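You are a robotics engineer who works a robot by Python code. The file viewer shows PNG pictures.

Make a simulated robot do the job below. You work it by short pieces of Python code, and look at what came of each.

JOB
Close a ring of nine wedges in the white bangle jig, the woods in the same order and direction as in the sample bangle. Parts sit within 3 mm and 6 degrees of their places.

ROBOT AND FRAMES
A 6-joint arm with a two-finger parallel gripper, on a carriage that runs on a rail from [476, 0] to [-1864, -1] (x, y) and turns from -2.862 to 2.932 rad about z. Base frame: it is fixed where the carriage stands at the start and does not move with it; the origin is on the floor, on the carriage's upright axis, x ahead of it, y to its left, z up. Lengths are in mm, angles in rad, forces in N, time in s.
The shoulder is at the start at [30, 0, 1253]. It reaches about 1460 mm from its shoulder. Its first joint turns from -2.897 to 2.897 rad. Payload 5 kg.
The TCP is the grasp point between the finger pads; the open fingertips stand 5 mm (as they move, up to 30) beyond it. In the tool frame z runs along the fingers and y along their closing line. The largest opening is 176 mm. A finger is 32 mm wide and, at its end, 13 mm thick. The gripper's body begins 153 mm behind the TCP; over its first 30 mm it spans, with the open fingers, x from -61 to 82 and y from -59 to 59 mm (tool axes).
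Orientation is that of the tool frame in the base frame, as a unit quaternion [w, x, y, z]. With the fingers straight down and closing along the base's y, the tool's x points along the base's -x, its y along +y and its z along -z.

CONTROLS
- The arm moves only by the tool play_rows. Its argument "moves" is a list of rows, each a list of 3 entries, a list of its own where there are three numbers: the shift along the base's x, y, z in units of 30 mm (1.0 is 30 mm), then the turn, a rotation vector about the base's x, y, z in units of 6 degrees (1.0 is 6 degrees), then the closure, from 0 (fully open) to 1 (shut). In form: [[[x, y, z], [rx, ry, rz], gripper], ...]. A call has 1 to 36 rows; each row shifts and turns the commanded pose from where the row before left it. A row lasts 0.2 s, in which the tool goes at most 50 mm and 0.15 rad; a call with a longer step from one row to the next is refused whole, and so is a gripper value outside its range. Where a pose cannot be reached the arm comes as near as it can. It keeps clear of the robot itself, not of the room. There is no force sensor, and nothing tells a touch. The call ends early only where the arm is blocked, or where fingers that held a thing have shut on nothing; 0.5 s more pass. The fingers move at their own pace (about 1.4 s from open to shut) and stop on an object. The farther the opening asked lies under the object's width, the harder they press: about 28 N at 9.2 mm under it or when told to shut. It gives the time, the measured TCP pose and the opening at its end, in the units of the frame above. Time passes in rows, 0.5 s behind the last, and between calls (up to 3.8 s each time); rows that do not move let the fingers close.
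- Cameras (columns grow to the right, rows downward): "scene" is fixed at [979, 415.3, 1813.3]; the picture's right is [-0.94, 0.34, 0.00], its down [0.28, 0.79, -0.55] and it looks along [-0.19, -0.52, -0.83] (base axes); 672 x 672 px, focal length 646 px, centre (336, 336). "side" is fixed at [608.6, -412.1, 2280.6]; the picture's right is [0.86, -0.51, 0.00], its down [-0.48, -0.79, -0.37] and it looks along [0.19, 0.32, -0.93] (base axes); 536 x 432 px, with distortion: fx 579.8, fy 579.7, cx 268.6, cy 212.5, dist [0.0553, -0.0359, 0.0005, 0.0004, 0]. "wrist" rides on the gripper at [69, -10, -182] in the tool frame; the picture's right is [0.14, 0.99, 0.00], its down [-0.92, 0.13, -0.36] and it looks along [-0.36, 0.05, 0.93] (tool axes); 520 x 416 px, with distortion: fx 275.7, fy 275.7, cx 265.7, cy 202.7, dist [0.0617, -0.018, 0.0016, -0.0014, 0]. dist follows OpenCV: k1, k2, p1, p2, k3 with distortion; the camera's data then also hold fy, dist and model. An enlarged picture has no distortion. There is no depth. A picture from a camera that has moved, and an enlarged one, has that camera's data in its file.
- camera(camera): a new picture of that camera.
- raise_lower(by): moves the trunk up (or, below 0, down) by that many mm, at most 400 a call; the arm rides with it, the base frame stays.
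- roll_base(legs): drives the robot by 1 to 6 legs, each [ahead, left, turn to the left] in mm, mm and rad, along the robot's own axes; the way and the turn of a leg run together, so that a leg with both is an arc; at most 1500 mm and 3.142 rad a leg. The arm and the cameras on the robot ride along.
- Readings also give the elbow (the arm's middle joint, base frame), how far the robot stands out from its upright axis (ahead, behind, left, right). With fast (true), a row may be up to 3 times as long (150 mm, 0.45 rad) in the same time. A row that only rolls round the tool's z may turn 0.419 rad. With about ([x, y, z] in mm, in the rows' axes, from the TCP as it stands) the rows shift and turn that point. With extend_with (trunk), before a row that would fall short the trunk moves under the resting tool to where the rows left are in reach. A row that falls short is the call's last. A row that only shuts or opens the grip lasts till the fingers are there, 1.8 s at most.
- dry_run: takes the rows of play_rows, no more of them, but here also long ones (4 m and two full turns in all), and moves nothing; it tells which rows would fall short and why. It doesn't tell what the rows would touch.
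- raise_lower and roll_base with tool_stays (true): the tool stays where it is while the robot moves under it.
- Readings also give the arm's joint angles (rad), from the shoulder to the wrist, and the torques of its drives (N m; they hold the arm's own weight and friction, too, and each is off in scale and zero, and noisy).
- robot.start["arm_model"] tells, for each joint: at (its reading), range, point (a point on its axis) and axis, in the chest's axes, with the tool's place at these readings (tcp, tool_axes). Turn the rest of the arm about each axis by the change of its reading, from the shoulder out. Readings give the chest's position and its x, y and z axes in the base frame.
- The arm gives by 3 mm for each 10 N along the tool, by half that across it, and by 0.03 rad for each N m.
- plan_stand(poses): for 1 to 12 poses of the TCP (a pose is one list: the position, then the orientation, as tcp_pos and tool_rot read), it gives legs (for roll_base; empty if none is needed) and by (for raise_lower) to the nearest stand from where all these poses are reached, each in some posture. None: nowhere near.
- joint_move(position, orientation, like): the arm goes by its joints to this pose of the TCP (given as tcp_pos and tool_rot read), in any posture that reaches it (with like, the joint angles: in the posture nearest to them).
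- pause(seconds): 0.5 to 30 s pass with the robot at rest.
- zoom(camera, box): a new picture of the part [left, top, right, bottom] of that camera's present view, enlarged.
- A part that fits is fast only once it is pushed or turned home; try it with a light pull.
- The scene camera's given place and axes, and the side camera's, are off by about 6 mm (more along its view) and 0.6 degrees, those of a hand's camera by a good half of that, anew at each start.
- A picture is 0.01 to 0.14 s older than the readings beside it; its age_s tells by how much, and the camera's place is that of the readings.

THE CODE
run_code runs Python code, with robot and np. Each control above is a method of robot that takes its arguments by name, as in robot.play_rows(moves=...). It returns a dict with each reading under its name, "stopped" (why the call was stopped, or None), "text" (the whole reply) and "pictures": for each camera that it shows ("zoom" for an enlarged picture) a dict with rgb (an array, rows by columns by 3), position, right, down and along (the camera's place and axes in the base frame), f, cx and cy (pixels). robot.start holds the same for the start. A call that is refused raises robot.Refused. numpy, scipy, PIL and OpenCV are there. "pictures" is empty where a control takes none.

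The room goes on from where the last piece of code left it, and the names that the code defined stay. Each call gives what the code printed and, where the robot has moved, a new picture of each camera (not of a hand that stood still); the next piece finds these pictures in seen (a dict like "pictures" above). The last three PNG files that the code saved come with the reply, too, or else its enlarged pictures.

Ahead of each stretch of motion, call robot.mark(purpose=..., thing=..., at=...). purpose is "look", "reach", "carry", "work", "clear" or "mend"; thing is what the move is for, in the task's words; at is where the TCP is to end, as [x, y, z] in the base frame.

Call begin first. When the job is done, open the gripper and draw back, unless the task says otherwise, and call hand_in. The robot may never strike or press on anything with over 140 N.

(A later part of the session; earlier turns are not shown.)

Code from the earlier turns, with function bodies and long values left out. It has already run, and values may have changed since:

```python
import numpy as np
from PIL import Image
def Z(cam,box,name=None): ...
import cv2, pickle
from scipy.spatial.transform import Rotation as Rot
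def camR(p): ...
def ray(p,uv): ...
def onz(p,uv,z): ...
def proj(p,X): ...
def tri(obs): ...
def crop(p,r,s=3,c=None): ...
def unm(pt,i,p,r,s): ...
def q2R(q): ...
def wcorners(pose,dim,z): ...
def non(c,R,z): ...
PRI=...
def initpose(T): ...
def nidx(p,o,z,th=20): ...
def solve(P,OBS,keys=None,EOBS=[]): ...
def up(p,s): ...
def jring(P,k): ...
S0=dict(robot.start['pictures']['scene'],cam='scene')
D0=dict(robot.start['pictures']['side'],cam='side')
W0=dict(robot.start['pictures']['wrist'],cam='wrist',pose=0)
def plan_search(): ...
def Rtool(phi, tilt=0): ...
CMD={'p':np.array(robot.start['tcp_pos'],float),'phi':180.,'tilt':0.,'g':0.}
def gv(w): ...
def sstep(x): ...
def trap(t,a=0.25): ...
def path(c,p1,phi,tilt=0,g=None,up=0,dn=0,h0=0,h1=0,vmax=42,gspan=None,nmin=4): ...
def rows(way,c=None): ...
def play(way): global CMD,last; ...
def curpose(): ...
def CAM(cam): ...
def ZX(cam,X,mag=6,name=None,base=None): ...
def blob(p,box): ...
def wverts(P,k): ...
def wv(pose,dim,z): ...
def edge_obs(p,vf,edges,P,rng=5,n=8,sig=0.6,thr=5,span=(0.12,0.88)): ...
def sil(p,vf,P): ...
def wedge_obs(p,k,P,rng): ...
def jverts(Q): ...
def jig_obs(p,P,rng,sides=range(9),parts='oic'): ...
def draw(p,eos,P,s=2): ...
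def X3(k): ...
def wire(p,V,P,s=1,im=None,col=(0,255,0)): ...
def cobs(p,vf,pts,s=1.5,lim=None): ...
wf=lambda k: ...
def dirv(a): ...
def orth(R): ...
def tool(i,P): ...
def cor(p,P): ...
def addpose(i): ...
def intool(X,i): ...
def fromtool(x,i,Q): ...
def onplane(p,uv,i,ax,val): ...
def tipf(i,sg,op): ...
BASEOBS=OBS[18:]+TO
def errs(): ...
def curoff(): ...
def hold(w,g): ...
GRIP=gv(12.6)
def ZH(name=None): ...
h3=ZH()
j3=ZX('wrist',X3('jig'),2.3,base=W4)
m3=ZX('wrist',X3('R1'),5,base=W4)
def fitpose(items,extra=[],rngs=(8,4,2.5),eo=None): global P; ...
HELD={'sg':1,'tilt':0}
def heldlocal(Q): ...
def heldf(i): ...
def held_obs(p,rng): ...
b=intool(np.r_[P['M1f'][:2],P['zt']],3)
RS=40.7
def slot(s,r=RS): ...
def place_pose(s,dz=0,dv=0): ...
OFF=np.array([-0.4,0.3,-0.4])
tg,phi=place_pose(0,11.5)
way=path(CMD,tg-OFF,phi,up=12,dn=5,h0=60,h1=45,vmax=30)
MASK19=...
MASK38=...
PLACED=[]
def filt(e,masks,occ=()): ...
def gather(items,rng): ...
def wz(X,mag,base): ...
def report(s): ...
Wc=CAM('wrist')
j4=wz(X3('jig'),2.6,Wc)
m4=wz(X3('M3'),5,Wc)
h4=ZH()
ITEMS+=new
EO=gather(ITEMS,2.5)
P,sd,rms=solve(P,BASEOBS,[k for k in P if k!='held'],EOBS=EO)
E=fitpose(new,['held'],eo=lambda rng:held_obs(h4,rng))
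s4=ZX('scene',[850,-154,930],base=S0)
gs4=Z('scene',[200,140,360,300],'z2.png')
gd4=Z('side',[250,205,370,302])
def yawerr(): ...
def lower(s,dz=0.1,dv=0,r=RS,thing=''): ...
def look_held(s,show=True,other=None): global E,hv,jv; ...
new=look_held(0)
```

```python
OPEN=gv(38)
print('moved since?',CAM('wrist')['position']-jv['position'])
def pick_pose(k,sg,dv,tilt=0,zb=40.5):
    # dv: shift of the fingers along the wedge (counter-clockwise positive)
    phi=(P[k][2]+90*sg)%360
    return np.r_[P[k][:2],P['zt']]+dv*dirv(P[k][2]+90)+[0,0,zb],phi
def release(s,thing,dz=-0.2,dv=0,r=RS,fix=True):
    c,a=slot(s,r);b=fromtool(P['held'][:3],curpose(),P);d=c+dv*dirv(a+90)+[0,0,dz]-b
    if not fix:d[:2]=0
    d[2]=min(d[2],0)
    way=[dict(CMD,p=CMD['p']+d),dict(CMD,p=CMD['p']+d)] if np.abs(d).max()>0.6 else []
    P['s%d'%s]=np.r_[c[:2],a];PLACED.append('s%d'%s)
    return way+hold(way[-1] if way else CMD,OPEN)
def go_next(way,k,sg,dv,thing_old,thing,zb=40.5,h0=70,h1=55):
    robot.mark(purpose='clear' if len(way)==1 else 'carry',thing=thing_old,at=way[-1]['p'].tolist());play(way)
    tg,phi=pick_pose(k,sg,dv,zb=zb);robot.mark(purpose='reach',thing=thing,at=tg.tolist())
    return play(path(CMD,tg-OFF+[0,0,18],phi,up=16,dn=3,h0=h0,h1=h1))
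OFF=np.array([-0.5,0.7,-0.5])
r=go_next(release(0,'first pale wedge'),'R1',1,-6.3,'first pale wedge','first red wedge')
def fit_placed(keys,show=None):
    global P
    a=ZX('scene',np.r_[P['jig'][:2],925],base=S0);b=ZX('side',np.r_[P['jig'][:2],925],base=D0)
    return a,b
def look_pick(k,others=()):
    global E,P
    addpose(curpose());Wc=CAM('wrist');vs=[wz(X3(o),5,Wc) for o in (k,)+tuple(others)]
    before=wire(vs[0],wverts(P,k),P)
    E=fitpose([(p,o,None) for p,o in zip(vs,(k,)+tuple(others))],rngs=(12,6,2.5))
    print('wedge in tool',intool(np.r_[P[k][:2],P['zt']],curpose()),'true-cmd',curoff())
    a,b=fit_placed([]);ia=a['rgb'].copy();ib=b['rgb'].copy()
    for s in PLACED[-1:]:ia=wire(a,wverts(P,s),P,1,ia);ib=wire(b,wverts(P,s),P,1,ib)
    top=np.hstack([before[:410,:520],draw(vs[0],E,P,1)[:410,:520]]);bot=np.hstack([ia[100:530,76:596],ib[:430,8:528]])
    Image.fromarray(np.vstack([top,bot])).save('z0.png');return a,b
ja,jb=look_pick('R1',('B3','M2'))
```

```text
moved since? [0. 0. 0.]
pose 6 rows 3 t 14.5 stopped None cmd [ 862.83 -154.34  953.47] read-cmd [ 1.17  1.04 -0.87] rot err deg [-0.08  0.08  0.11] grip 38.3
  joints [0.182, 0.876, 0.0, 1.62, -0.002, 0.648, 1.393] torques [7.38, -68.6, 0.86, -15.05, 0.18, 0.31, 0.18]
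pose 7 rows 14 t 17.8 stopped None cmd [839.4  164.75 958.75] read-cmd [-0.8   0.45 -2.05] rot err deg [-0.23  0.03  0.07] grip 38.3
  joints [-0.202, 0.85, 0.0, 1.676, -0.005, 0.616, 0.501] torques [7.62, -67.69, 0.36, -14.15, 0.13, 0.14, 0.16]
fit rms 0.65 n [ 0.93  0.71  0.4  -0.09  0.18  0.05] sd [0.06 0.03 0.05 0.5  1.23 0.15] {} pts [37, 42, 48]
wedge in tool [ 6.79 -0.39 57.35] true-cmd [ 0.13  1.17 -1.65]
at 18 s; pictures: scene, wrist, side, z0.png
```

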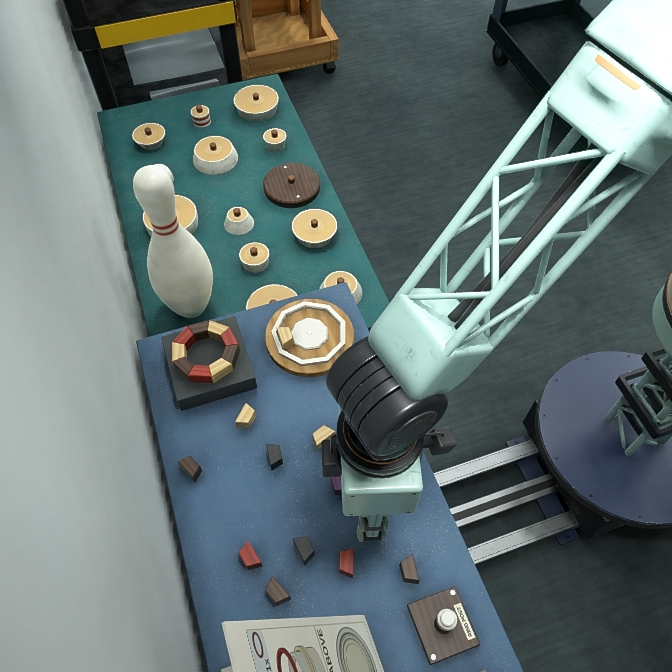

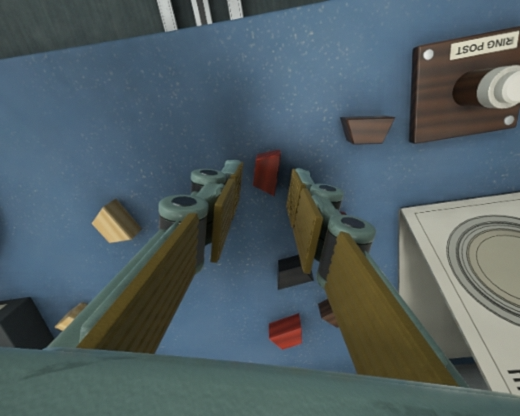

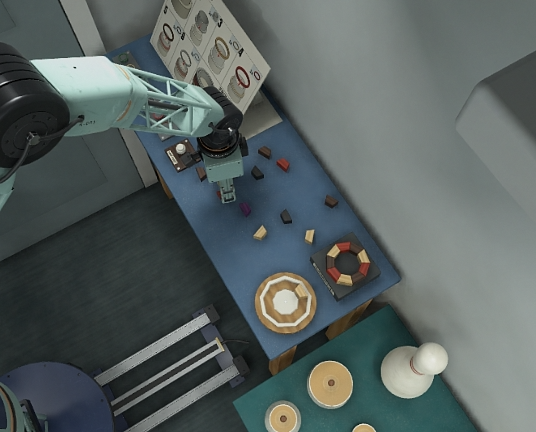

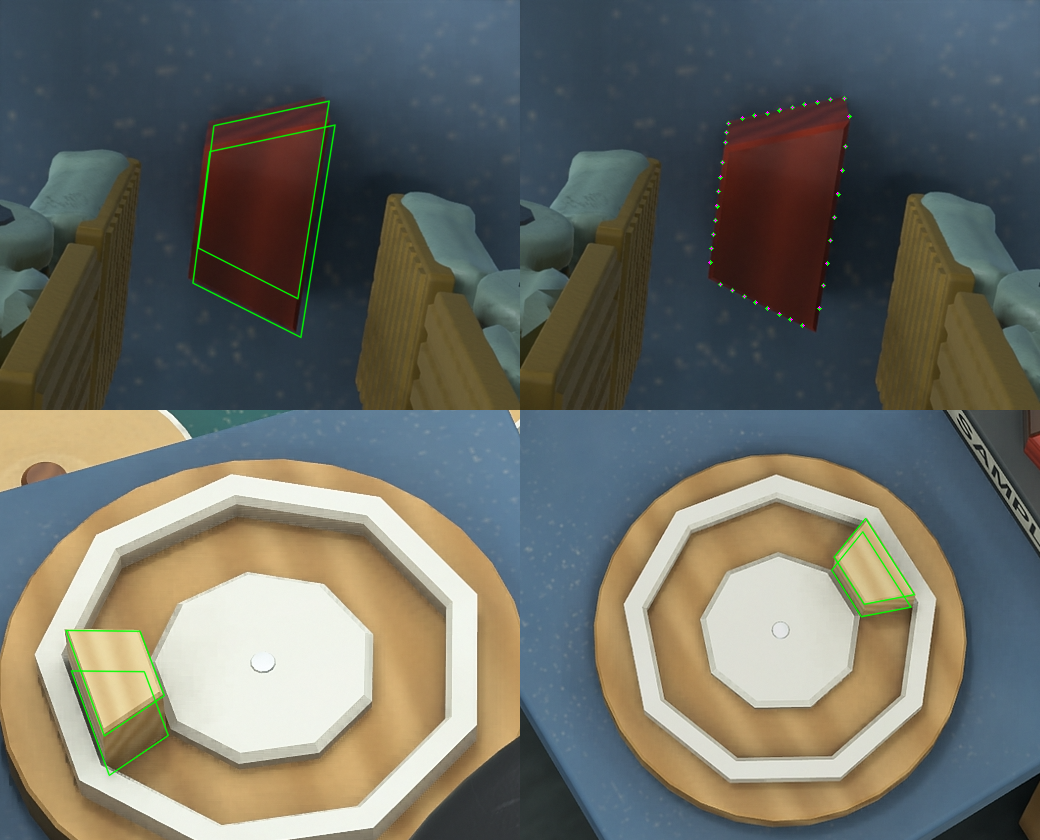

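```python
def measure_placed(pics,keys=None):
    global P
    for k in keys or PLACED:
        vf=lambda Q,k=k:wverts(Q,k)
        for rng in(4,2):
            E=[edge_obs(p,vf,[(0,1),(1,2),(2,3),(3,0)],P,rng,n=10,thr=3) for p in pics];E=[e for e in E if e]
            P,sd,rms=solve(P,[],[k],E)
        c,a=slot(int(k[1:]),40.37);d=np.r_[P[k][:2]-c[:2],0]
        print(k,'radial %.2f tang %.2f yaw %.2f rms %.2f'%(d@dirv(a),d@dirv(a+90),P[k][2]-a,rms))
measure_placed([ja,jb])
def grasp(k,sg,dv,thing,zb=40.5):
    tg,phi=pick_pose(k,sg,dv,zb=zb);o=curoff();o[2]=0.3;o[:2]=(o[:2]+OFF[:2])/2
    robot.mark(purpose='reach',thing=thing,at=tg.tolist())
    d=tg-o-CMD['p'];way=[dict(CMD,p=CMD['p']+d*[u,u,w]) for u,w in((.6,.15),(1,.5),(1,.85),(1,1))]
    r=play(way+hold(way[-1],GRIP));after_grasp(k,sg,0);return r
def after_grasp(k,sg,tilt,others=None):
    global P,E,hv
    HELD.update(sg=sg,tilt=tilt);i=curpose();addpose(i);Wc=CAM('wrist');hv=ZH()
    cand=[o for o in LOOSE if o!=k];c=cor(Wc,P);vis=[]
    for o in cand:
        u=proj(c,wverts(P,o))
        if (u>8).all() and (u<[512,408]).all() and all(cv2.pointPolygonTest(MASK19[0],tuple(map(float,x)),False)<0 for x in u):vis.append(o)
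    items=[(wz(X3(o),5,Wc),o,None) for o in vis[:3]]
    u=proj(c,X3('jig'))[0]
    if 30<u[0]<490 and 30<u[1]<300:items.append((wz(X3('jig'),2.6,Wc),'jig',range(9)))
    print('refs',[x[1] for x in items])
    if items:fitpose(items)
    b=intool(np.r_[P[k][:2],P['zt']],i);P['held']=np.r_[b[0],0.05,b[2],0];PRI['held']=(P['held'].copy(),np.array([2,.3,.4,.5]));print('predicted held',b)
    for rng in(8,3):E=held_obs(hv,rng);P,sd,rms=solve(P,[],['held'],E)
    print('held',P['held'],rms,'true-cmd',curoff());LOOSE.remove(k)
    Image.fromarray(wire(hv,heldf(i)(P),P,1)).save('z1.png')
LOOSE=['M2','M3','R1','R2','R3','B1','B2','B3']
def carry(s,dv,thing,dz=12,h0=85,h1=60,dn=18):
    assert 17.5<last['grip_width']<20.5
    tg,phi=place_pose(s,dz,dv)
    robot.mark(purpose='carry',thing=thing,at=place_pose(s)[0].tolist())
    return play(path(CMD,tg-OFF,phi,tilt=HELD['tilt'],up=20,dn=dn,h0=h0,h1=h1,vmax=38))
OFF=np.array([-0.5,0.9,-0.8])
r=grasp('R1',1,-6.3,'first red wedge')
assert P['held'][0]>5.3
r=carry(8,-2.5,'first red wedge');new=look_held(8)
```

```text
s0 radial 0.15 tang -0.56 yaw 0.63 rms 1.59
pose 8 rows 5 t 19.4 stopped None cmd [839.08 164.42 939.95] read-cmd [-0.68 -0.22  0.25] rot err deg [-0.11  0.02  0.07] grip 19.2
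  joints [-0.201, 0.869, 0.0, 1.679, -0.003, 0.593, 0.499] torques [7.09, -67.01, 1.35, -14.24, 0.12, 0.31, 0.18]
refs ['M2', 'B3']
fit rms 0.48 n [ 0.74  0.58 -0.02 -0.62 -0.34 -1.48] sd [0.04 0.08 0.08 1.03 1.28 0.27] {} pts [48, 45]
predicted held [ 6.76  0.67 40.42]
held [ 6.71  0.11 40.33  0.12] 0.1828458418984302 true-cmd [0.06 0.36 0.23]
pose 9 rows 23 t 24.3 stopped None cmd [ 846.71 -187.95  966.29] read-cmd [-2.11 -0.05 -0.39] rot err deg [ 0.05 -0.1   0.3 ] grip 19.2
  joints [0.227, 0.85, 0.0, 1.646, -0.002, 0.646, 2.037] torques [7.47, -65.81, 0.53, -15.07, 0.17, 0.28, 0.18]
fit rms 0.29 n [ 1.06  0.43  0.56 -0.18  0.36 -0.19] sd [0.1  0.1  0.17 1.64 1.62 1.32] {'held': (array([ 6.72,  0.12, 40.19, -0.03]), array([0.06, 0.05, 0.3 , 0.33]))} pts [110, 28]
held vs channel centre: radial 0.24 tang -3.19 height 13.11 yaw 0.29 bottom z [13.14 13.12 13.1  13.1 ]
true-cmd [-1.05  0.38  0.17]
at 24 s; pictures: scene, wrist, side, z1.png, z0.png
```

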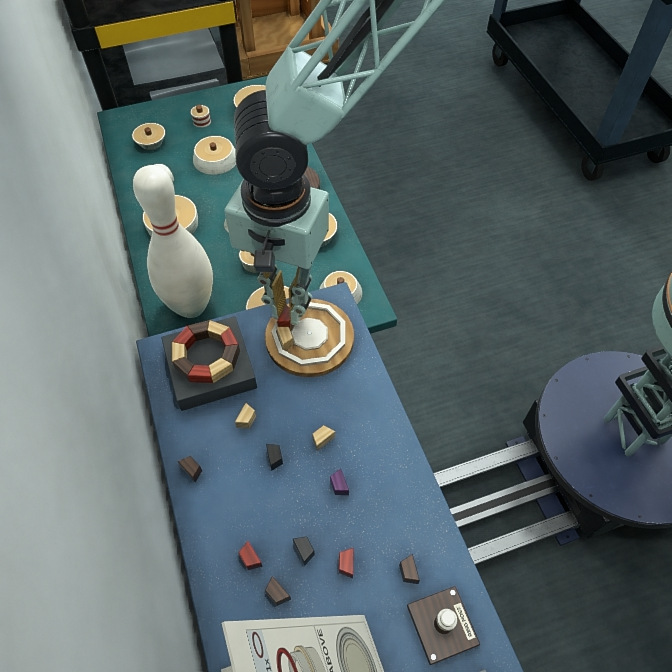

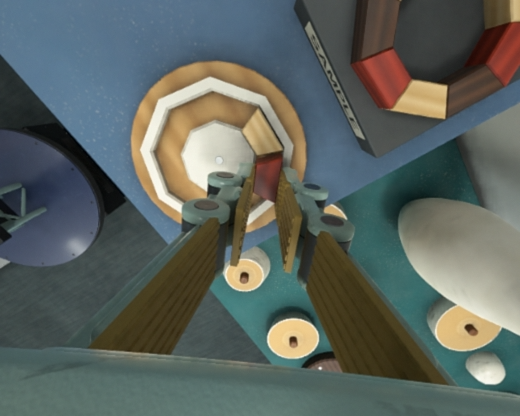

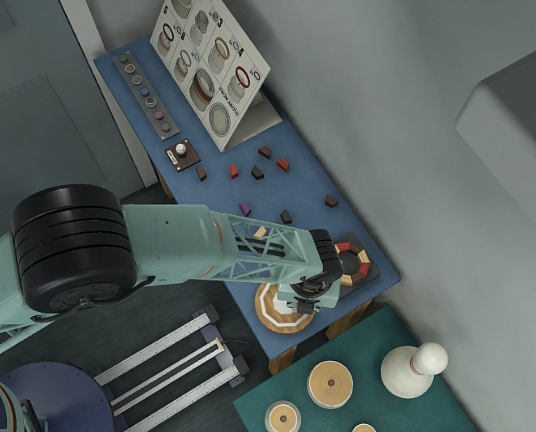

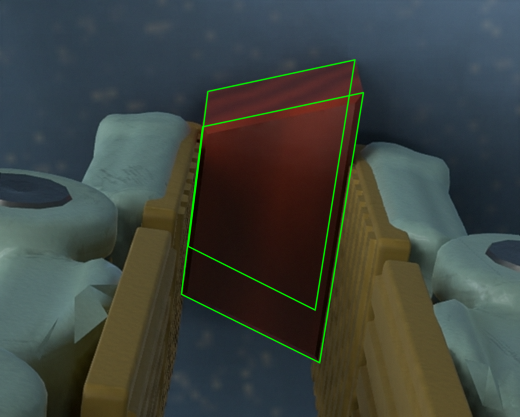

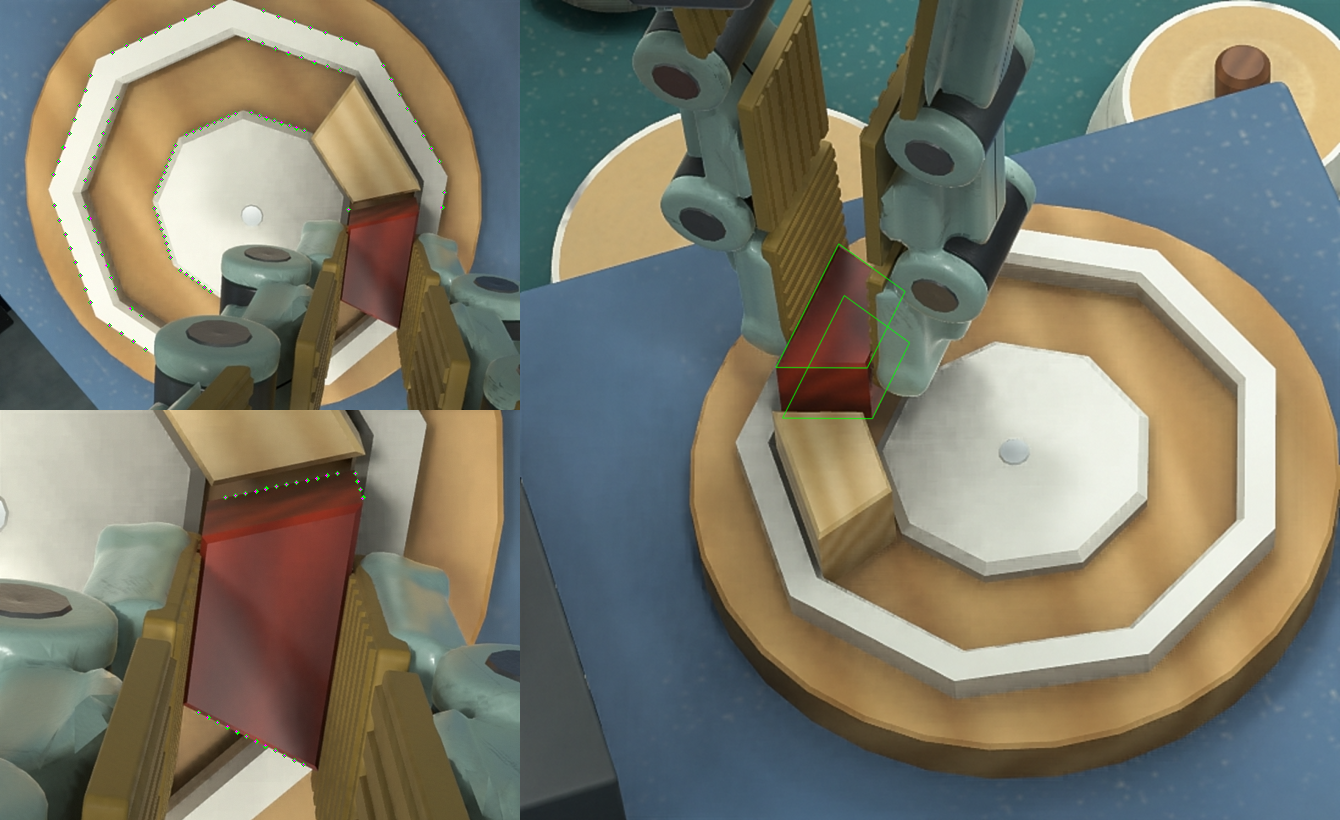

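```python
measure_placed([jv])
r=lower(8,dz=-0.4,thing='first red wedge');new=look_held(8);measure_placed([jv])
```

```text
s0 radial 0.77 tang -0.09 yaw 2.04 rms 1.40
pose 10 rows 5 t 25.6 stopped None cmd [ 848.83 -185.57  952.77] read-cmd [-0.63  0.47  1.03] rot err deg [-0.05  0.1   0.22] grip 19.2
  joints [0.223, 0.867, 0.0, 1.641, 0.0, 0.634, 2.047] torques [7.12, -66.73, 0.49, -15.1, 0.14, 0.0, 0.14]
fit rms 0.15 n [ 0.19  0.08  0.6   0.34  0.27 -0.03] sd [0.08 0.08 0.18 1.62 1.6  1.33] {'held': (array([ 6.66, -0.1 , 40.47, -0.08]), array([0.2 , 0.09, 0.39, 0.43]))} pts [104, 16]
held vs channel centre: radial 0.44 tang 0.33 height 0.77 yaw -0.07 bottom z [0.7  0.74 0.81 0.81]
true-cmd [-0.44  0.55  1.63]
s0 radial 1.11 tang 0.40 yaw 1.17 rms 1.14
at 26 s; pictures: scene, wrist, side, z0.png
```

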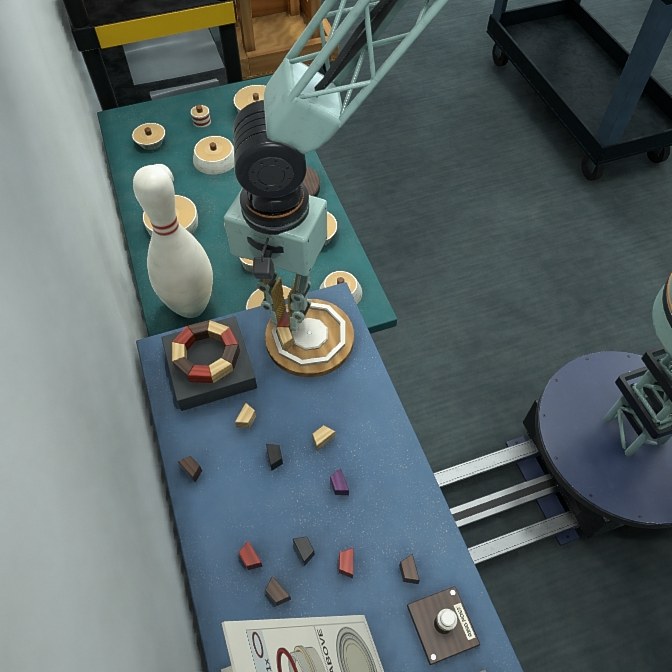

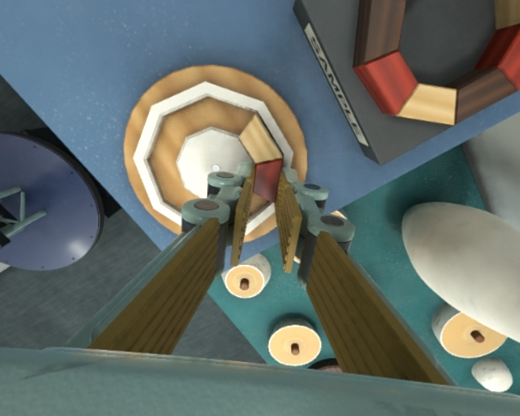

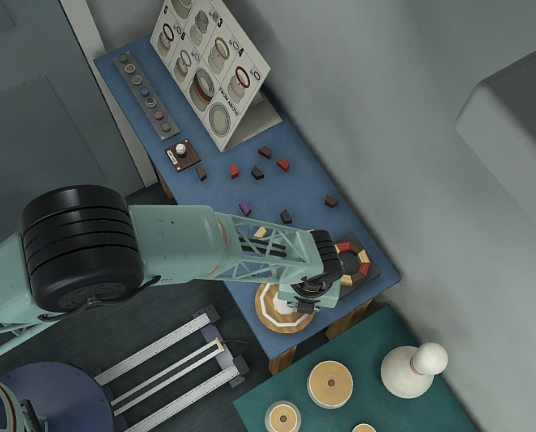

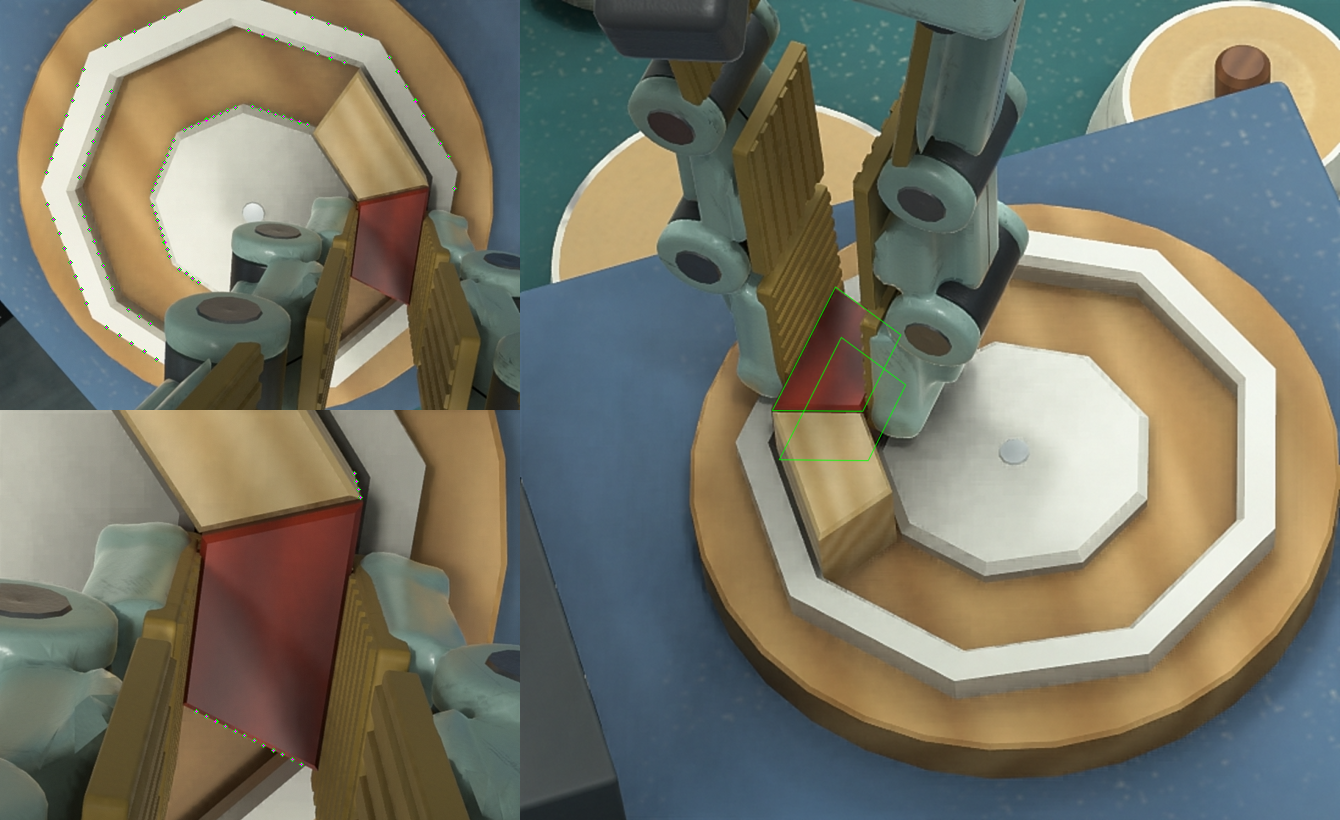

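```python
def release(s):
    V=heldf(curpose())(P);b=V[4:8].mean(0);c,a=slot(s)
    P['s%d'%s]=np.r_[b[:2],a];PLACED.append('s%d'%s);h=b[2]-c[2]
    way=[dict(CMD,p=CMD['p']-[0,0,h-0.5])] if h>1.3 else []
    return way+hold(way[-1] if way else CMD,OPEN)
def go_next(way,k,sg,dv,thing_old,thing,zb=40.5,h0=70,h1=55):
    robot.mark(purpose='clear',thing=thing_old,at=(way[-1]['p']).tolist());play(way)
    tg,phi=pick_pose(k,sg,dv,zb=zb);robot.mark(purpose='reach',thing=thing,at=tg.tolist())
    return play(path(CMD,tg-OFF+[0,0,18],phi,up=16,dn=3,h0=h0,h1=h1))
def check_loose():
    ims=[]
    for k in LOOSE:
        p=ZX('scene',X3(k),base=S0);u=proj(cor(p,P),X3(k))[0].astype(int);im=wire(p,wverts(P,k),P);ims.append(im[u[1]-100:u[1]+100,u[0]-100:u[0]+100])
        e=wedge_obs(p,k,P,3)
        if e is None:print(k,'not seen');continue
        res=((proj(cor(p,P),e[1](P))-e[2])*e[3]).sum(1);print(k,len(res),'median px %.2f'%np.median(np.abs(res)),end='; ')
    print();return np.hstack(ims)
_=check_loose()
r=go_next(release(8),'B3',-1,-6.3,'first red wedge','first brown wedge')
ja,jb=look_pick('B3',('R2','R3'))
Image.fromarray(up(ja,2)).save('z1.png')
```

```text
M2 39 median px 0.12; M3 40 median px 0.15; R2 26 median px 0.26; R3 37 median px 0.17; B1 39 median px 0.11; B2 32 median px 0.56; B3 34 median px 0.45; 
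pose 11 rows 1 t 26.5 stopped None cmd [ 848.83 -185.57  952.77] read-cmd [-1.13 -0.73 -0.57] rot err deg [-0.1  -0.05  0.07] grip 38.4
  joints [0.223, 0.867, 0.0, 1.642, -0.002, 0.632, 2.049] torques [6.51, -68.3, 0.92, -14.45, 0.05, 0.11, 0.29]
pose 12 rows 18 t 30.6 stopped None cmd [813.5  255.42 959.05] read-cmd [ 1.4   1.08 -2.05] rot err deg [-0.32  0.02  0.18] grip 38.4
  joints [-0.318, 0.848, 0.0, 1.679, -0.009, 0.616, 2.028] torques [7.17, -66.85, 0.26, -14.41, 0.17, 0.23, 0.22]
fit rms 0.93 n [-1.27  0.33 -0.    0.24 -2.02 -0.5 ] sd [0.05 0.1  0.21 1.36 1.09 0.29] {} pts [37, 8, 48]
wedge in tool [-6.59 -0.7  57.28] true-cmd [ 0.13  1.41 -2.06]
at 31 s; pictures: scene, wrist, side, z0.png, z1.png
```

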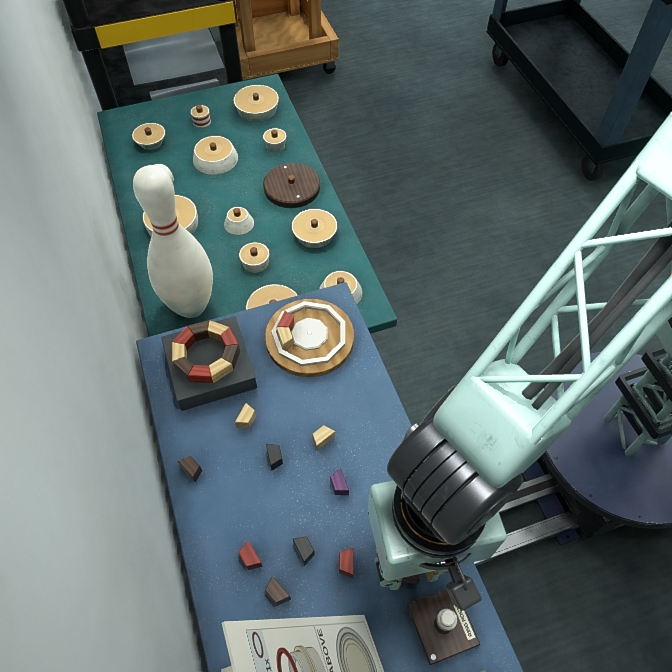

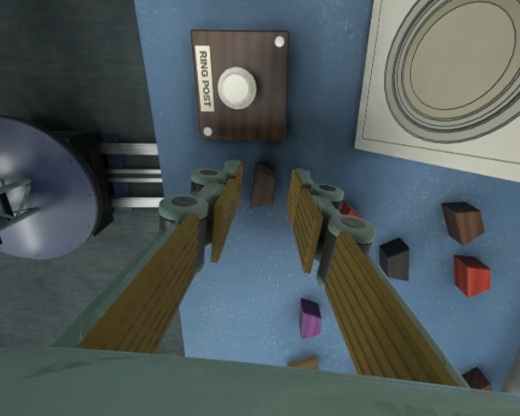

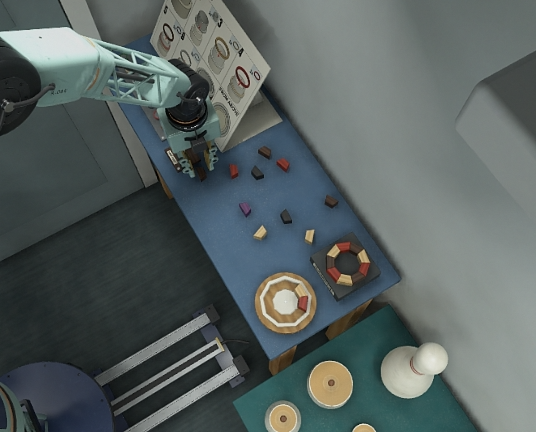

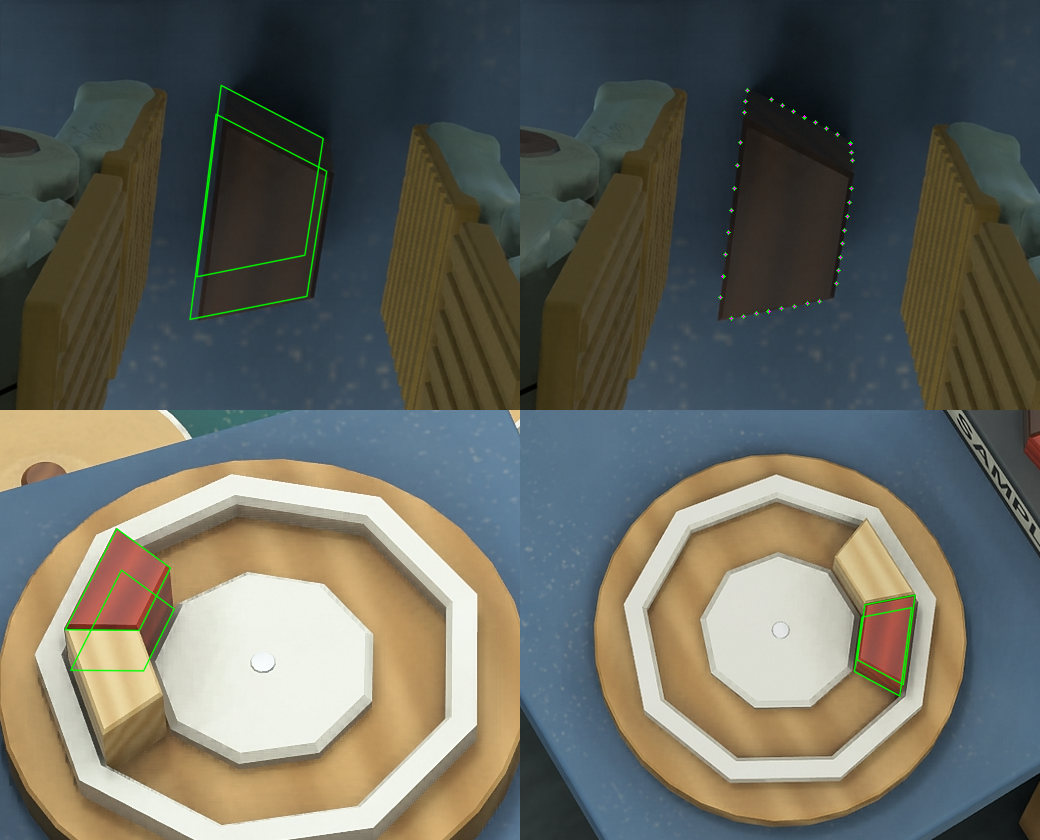

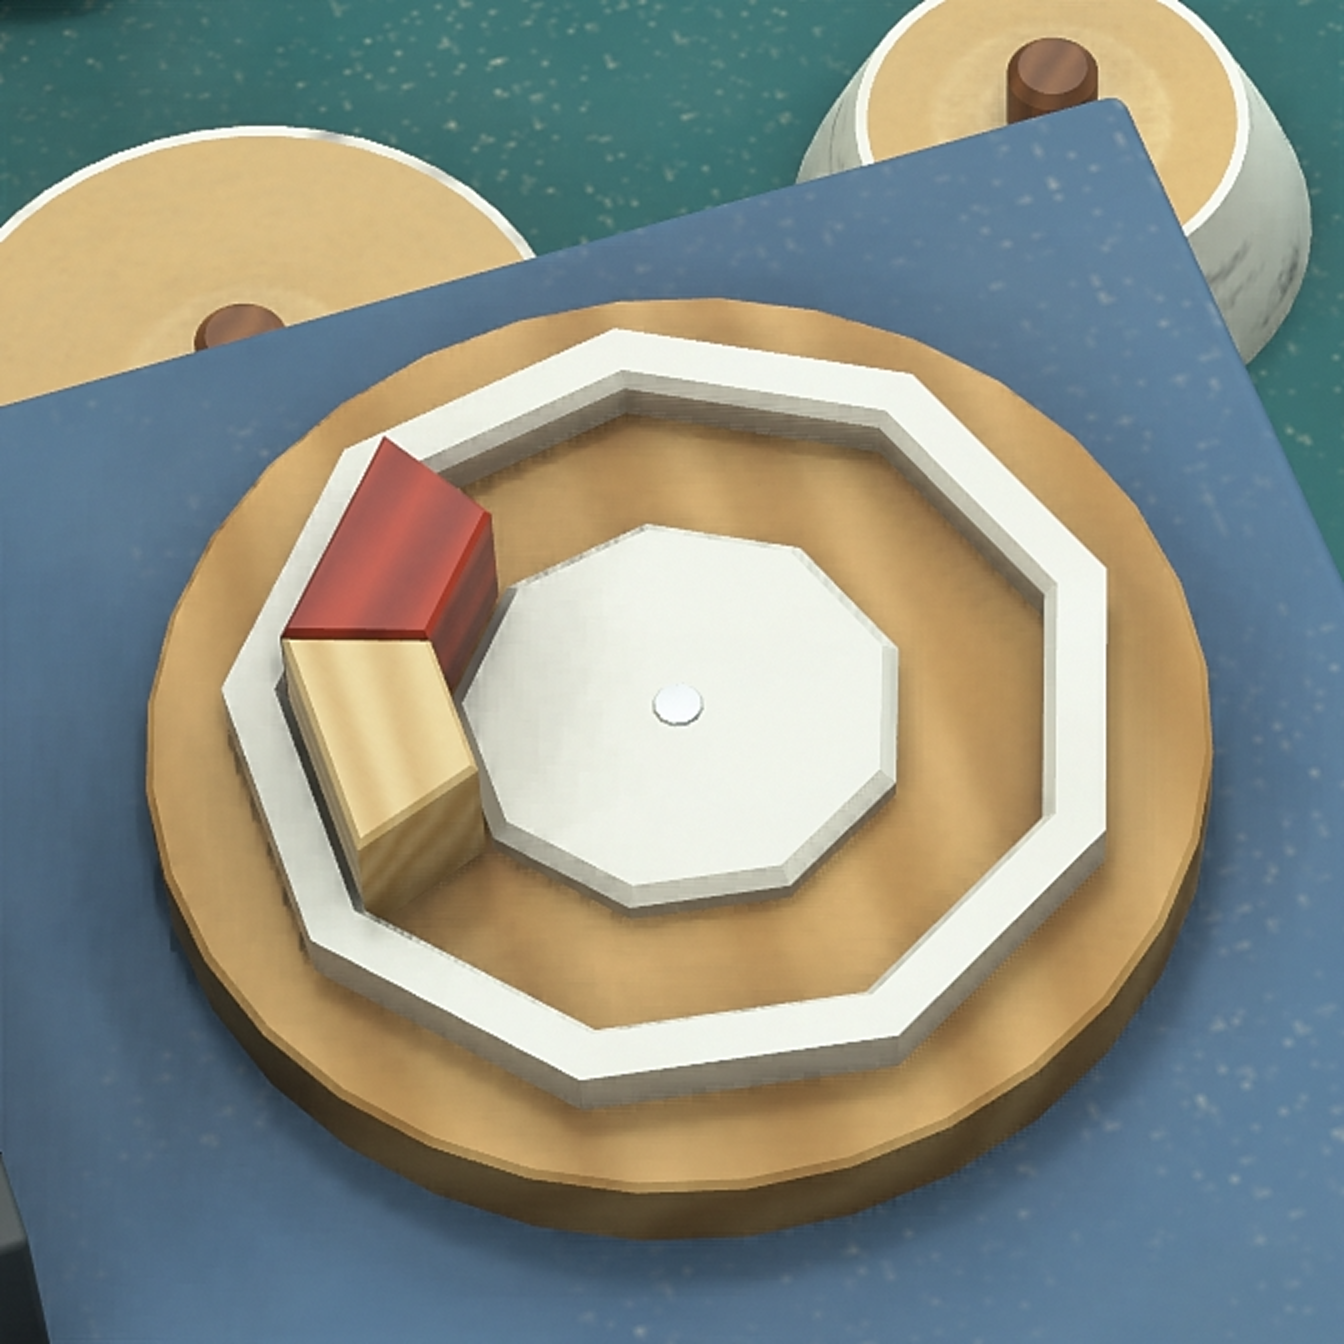

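```python
W12=CAM('wrist');S12=CAM('scene');D12=CAM('side')
pw=Z('wrist',[340,90,520,234]);pw.update(cam='wrist',pose=curpose())
gs12=Z('scene',[350,410,550,610]);gs12['cam']='scene';gd12=Z('side',[115,55,275,184]);gd12['cam']='side'
r=grasp('B3',-1,-6.3,'first brown wedge')
assert P['held'][0]<-5.3
r=carry(7,-2.5,'first brown wedge');new=look_held(7)
```

```text
pose 13 rows 5 t 32.2 stopped None cmd [813.19 255.16 939.95] read-cmd [-2.29 -0.06 -0.25] rot err deg [ 0.15 -0.17  0.18] grip 19.5
  joints [-0.314, 0.866, 0.0, 1.689, 0.005, 0.583, 2.014] torques [6.91, -66.33, 0.85, -14.4, 0.14, 0.28, 0.19]
refs ['R3', 'B2']
fit rms 1.25 n [ 1.82  1.59 -1.76 -3.75 -1.56 -5.56] sd [0.15 0.1  0.26 1.06 1.32 0.61] {} pts [48, 50]
predicted held [-6.61  0.16 38.19]
held [-6.53  0.31 38.19 -0.05] 0.5173925988045762 true-cmd [-0.47  1.52 -2.01]
pose 14 rows 22 t 37.1 stopped None cmd [ 819.78 -196.82  964.15] read-cmd [-2.18 -0.48 -1.05] rot err deg [-0.11 -0.01  0.09] grip 19.5
  joints [0.244, 0.831, 0.0, 1.709, -0.003, 0.606, -0.419] torques [6.8, -64.84, 0.43, -13.73, 0.2, 0.31, 0.23]
fit rms 0.89 n [ 1.46  1.31 -0.95 -1.01 -1.19 -0.23] sd [0.1  0.1  0.26 1.63 1.66 1.42] {'held': (array([-6.47,  0.01, 38.19, -0.07]), array([0.11, 0.04, 0.4 , 0.5 ]))} pts [91, 15]
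held vs channel centre: radial 0.77 tang -2.76 height 10.80 yaw 0.08 bottom z [10.87 10.8  10.75 10.8 ]
true-cmd [-0.72  0.83 -2.  ]
at 37 s; pictures: scene, wrist, side, z1.png, z0.png
```

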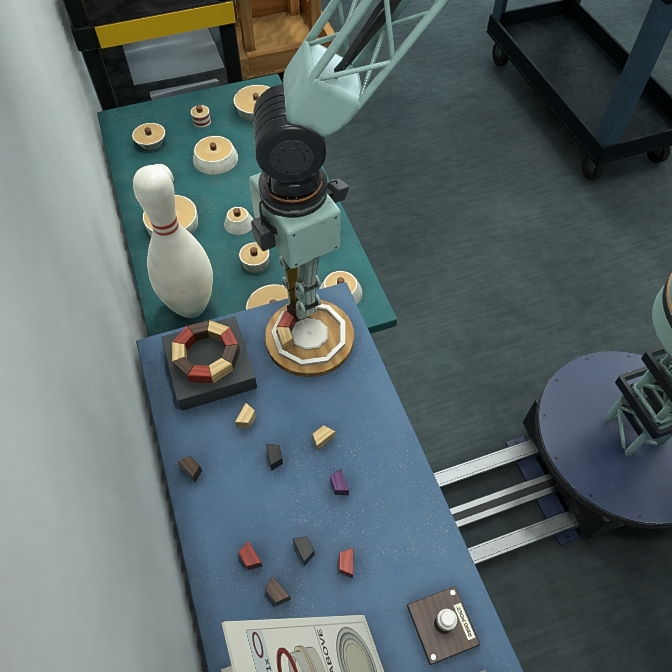

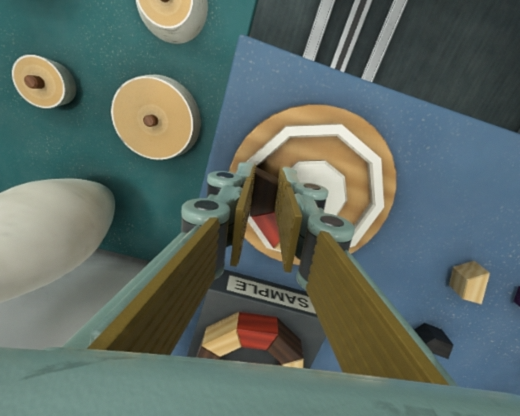

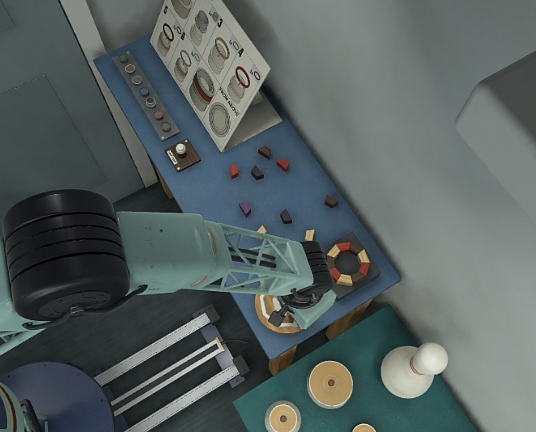

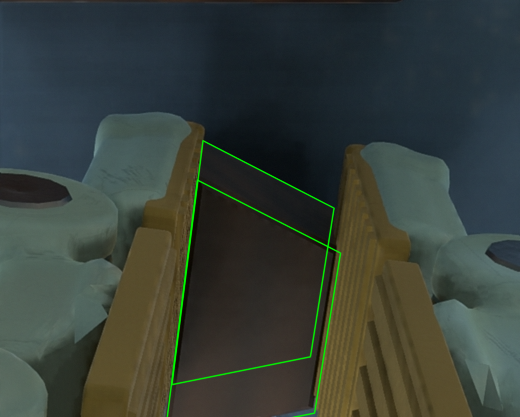

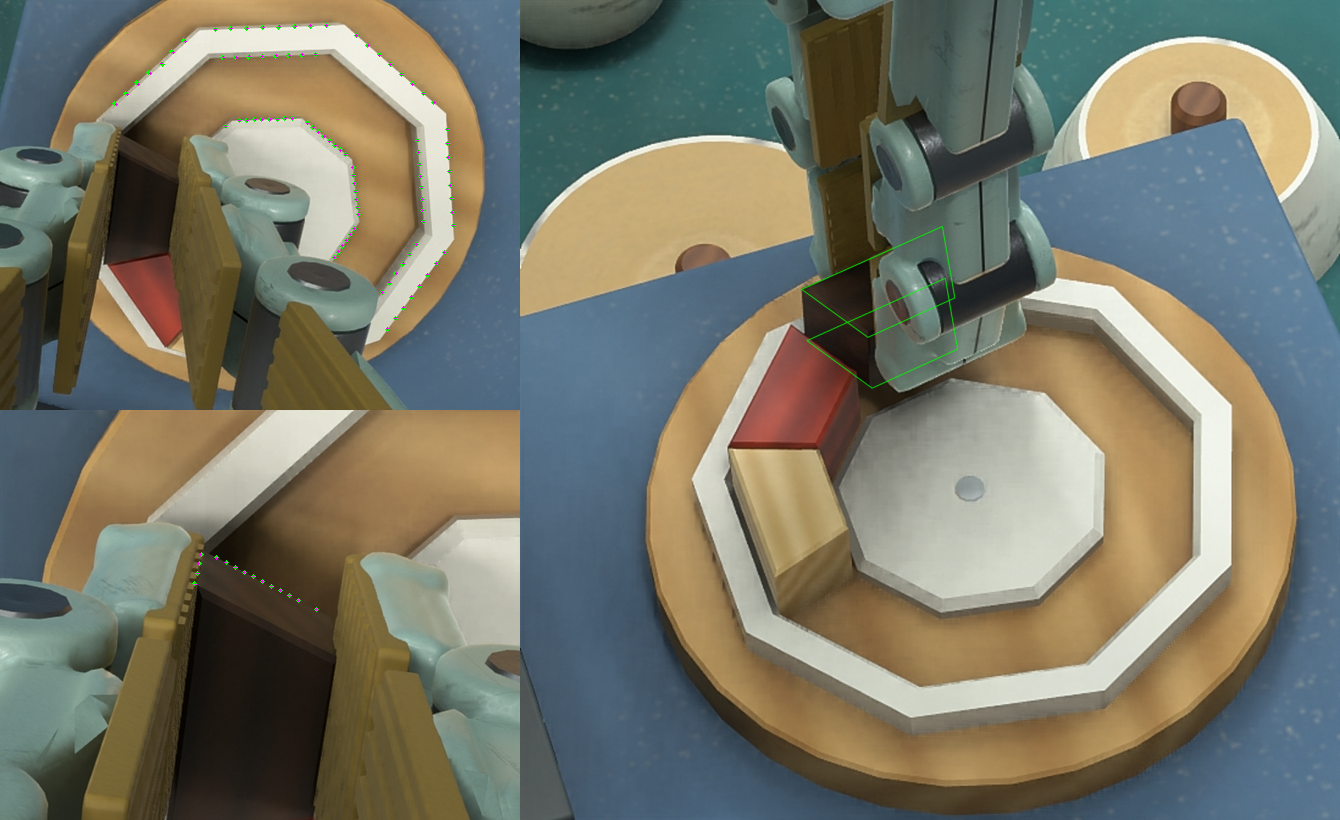

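```python
def ZH(name=None):
    p=Z('wrist',[214,143,318,226],name);p.update(cam='wrist',pose=curpose());return p
def settle():
    a=None
    for i in range(12):
        w=CAM('wrist')
        if a is not None and np.array_equal(w['position'],a) and i>2:break
        a=w['position']
    return w
for i in range(4):print(CAM('wrist')['position'],end=' ')
print(jv['position'],seen['wrist']['position'])
new=look_held(7,show=False)
sv=ZX('scene',fromtool(P['held'][:3],curpose(),P),base=S0)
vf=heldf(curpose());print(proj(cor(sv,P),vf(P))[:8])
def gam(im,g=0.55):return (255*(im/255.)**g).astype(np.uint8)
c=proj(cor(sv,P),vf(P)).mean(0).astype(int)*4
a=wire(sv,vf(P),P,4,gam(up(sv,4)))[c[1]-400:c[1]+400,c[0]-400:c[0]+400]
b=wire(hv,vf(P),P,2,gam(up(hv,2)))[:800,120:920]
Image.fromarray(np.hstack([a,b])).save('z0.png')
```

```text
[ 754.3 -217.7 1145.3] [ 754.3 -217.7 1145.3] [ 754.3 -217.7 1145.3] [ 754.3 -217.7 1145.3] [ 754.3 -217.7 1145.3] [ 754.3 -217.7 1145.3]
fit rms 0.89 n [ 1.47  1.32 -0.97 -0.96 -1.18 -0.21] sd [0.1  0.1  0.26 1.63 1.66 1.42] {'held': (array([-6.21,  0.06, 37.29,  1.04]), array([0.08, 0.05, 0.3 , 0.38]))} pts [91, 28]
held vs channel centre: radial 0.71 tang -3.01 height 11.68 yaw 0.08 bottom z [11.4  11.46 11.84 12.02]
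true-cmd [-0.71  0.83 -2.02]
[[260.41 296.42]
 [314.66 335.42]
 [385.89 302.27]
 [375.61 243.33]
 [265.92 337.92]
 [319.34 376.58]
 [389.42 343.74]
 [379.27 285.33]]
at 37 s; pictures: z0.png
```

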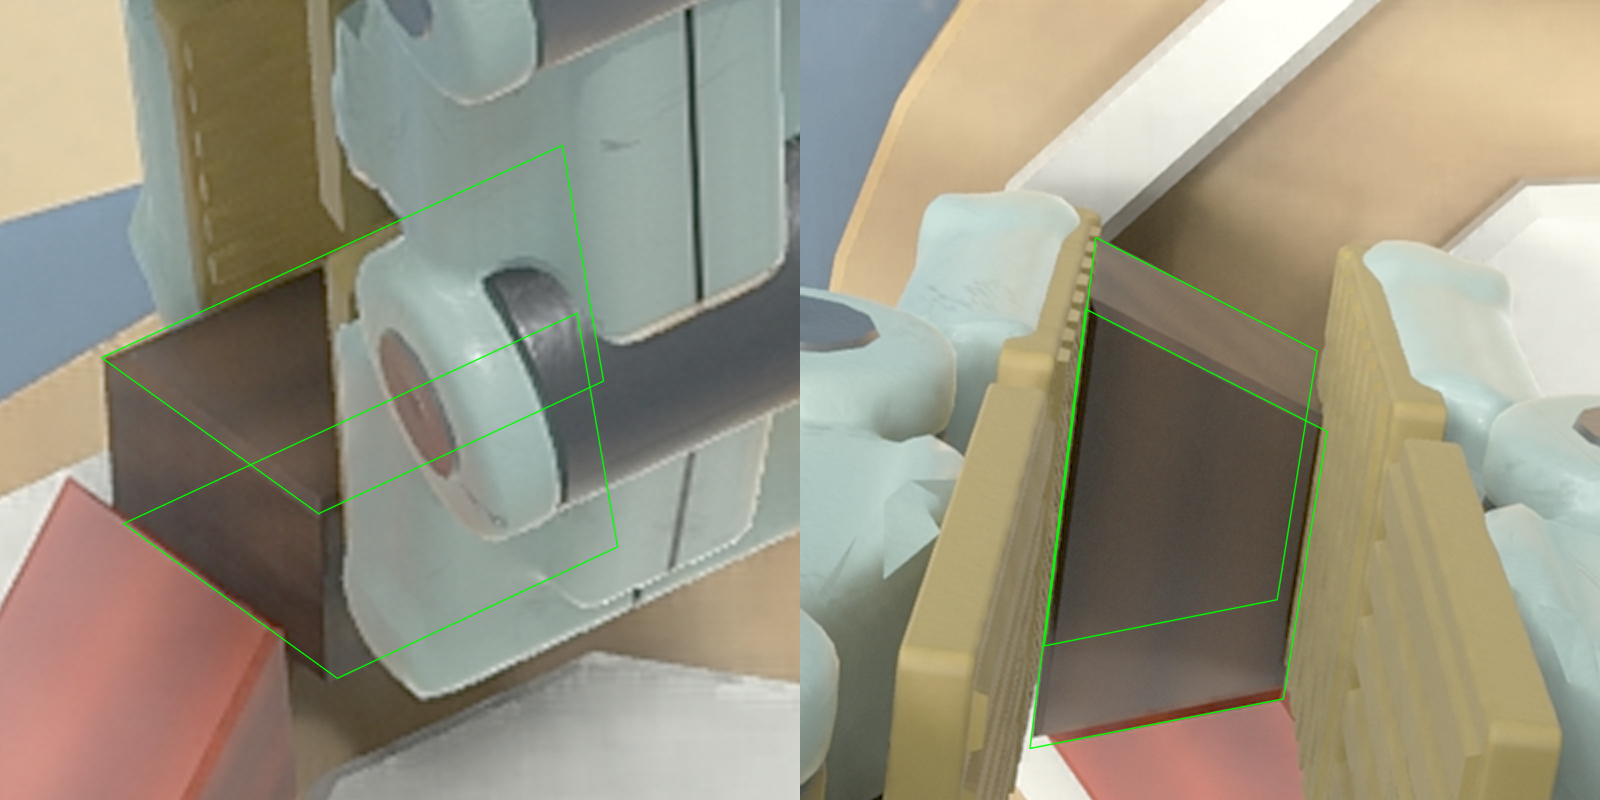

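```python
e=E[0];res=((proj(cor(jv,P),e[1](P))-e[2])*e[3]).sum(1);X=e[1](P);d=X[:,:2]-P['jig'][:2]
lab=[(int(round((np.degrees(np.arctan2(y,x))%360)/40))%9,round(z-P['zf'][0],1)) for (x,y),z in zip(d,X[:,2])]
for l in sorted(set(lab)):print(l,res[[x==l for x in lab]])
Image.fromarray(draw(jv,E,P,3)).save('z0.png')
```

```text
(2, np.float64(2.8)) [-0.2  -0.22 -0.25 -0.17 -0.22 -0.24]
(2, np.float64(5.8)) [0.01 0.01 0.03 0.04 0.04 0.11]
(2, np.float64(7.8)) [0.04 0.04 0.08 0.1  0.07 0.08 0.06 0.13]
(3, np.float64(2.8)) [-0.29 -0.37 -0.31 -0.17 -0.32 -0.32 -0.32]
(3, np.float64(5.8)) [ 0.04  0.04  0.03 -0.03 -0.01 -0.09 -0.01  0.03]
(3, np.float64(7.8)) [0.03 0.03 0.02 0.09 0.12 0.08 0.06 0.  ]
(4, np.float64(2.8)) [-0.23 -0.31 -0.4  -0.42 -0.3  -0.34 -0.27 -0.27]
(4, np.float64(7.8)) [ 0.14  0.07  0.05  0.07  0.02 -0.01 -0.01 -0.04]
(5, np.float64(2.8)) [ 0.12  0.04  0.1   0.04 -0.02  0.06 -0.01 -0.1 ]
(5, np.float64(5.8)) [0.3  0.32 0.19 0.35 0.19 0.34 0.26 0.13]
(5, np.float64(7.8)) [0.47 0.41 0.35 0.25 0.41 0.4  0.2  0.33]
(6, np.float64(2.8)) [0.48]
(6, np.float64(7.8)) [-2.19 -2.3   0.89 -2.23 -2.29 -2.21 -2.14]
at 37 s; pictures: z0.png
```

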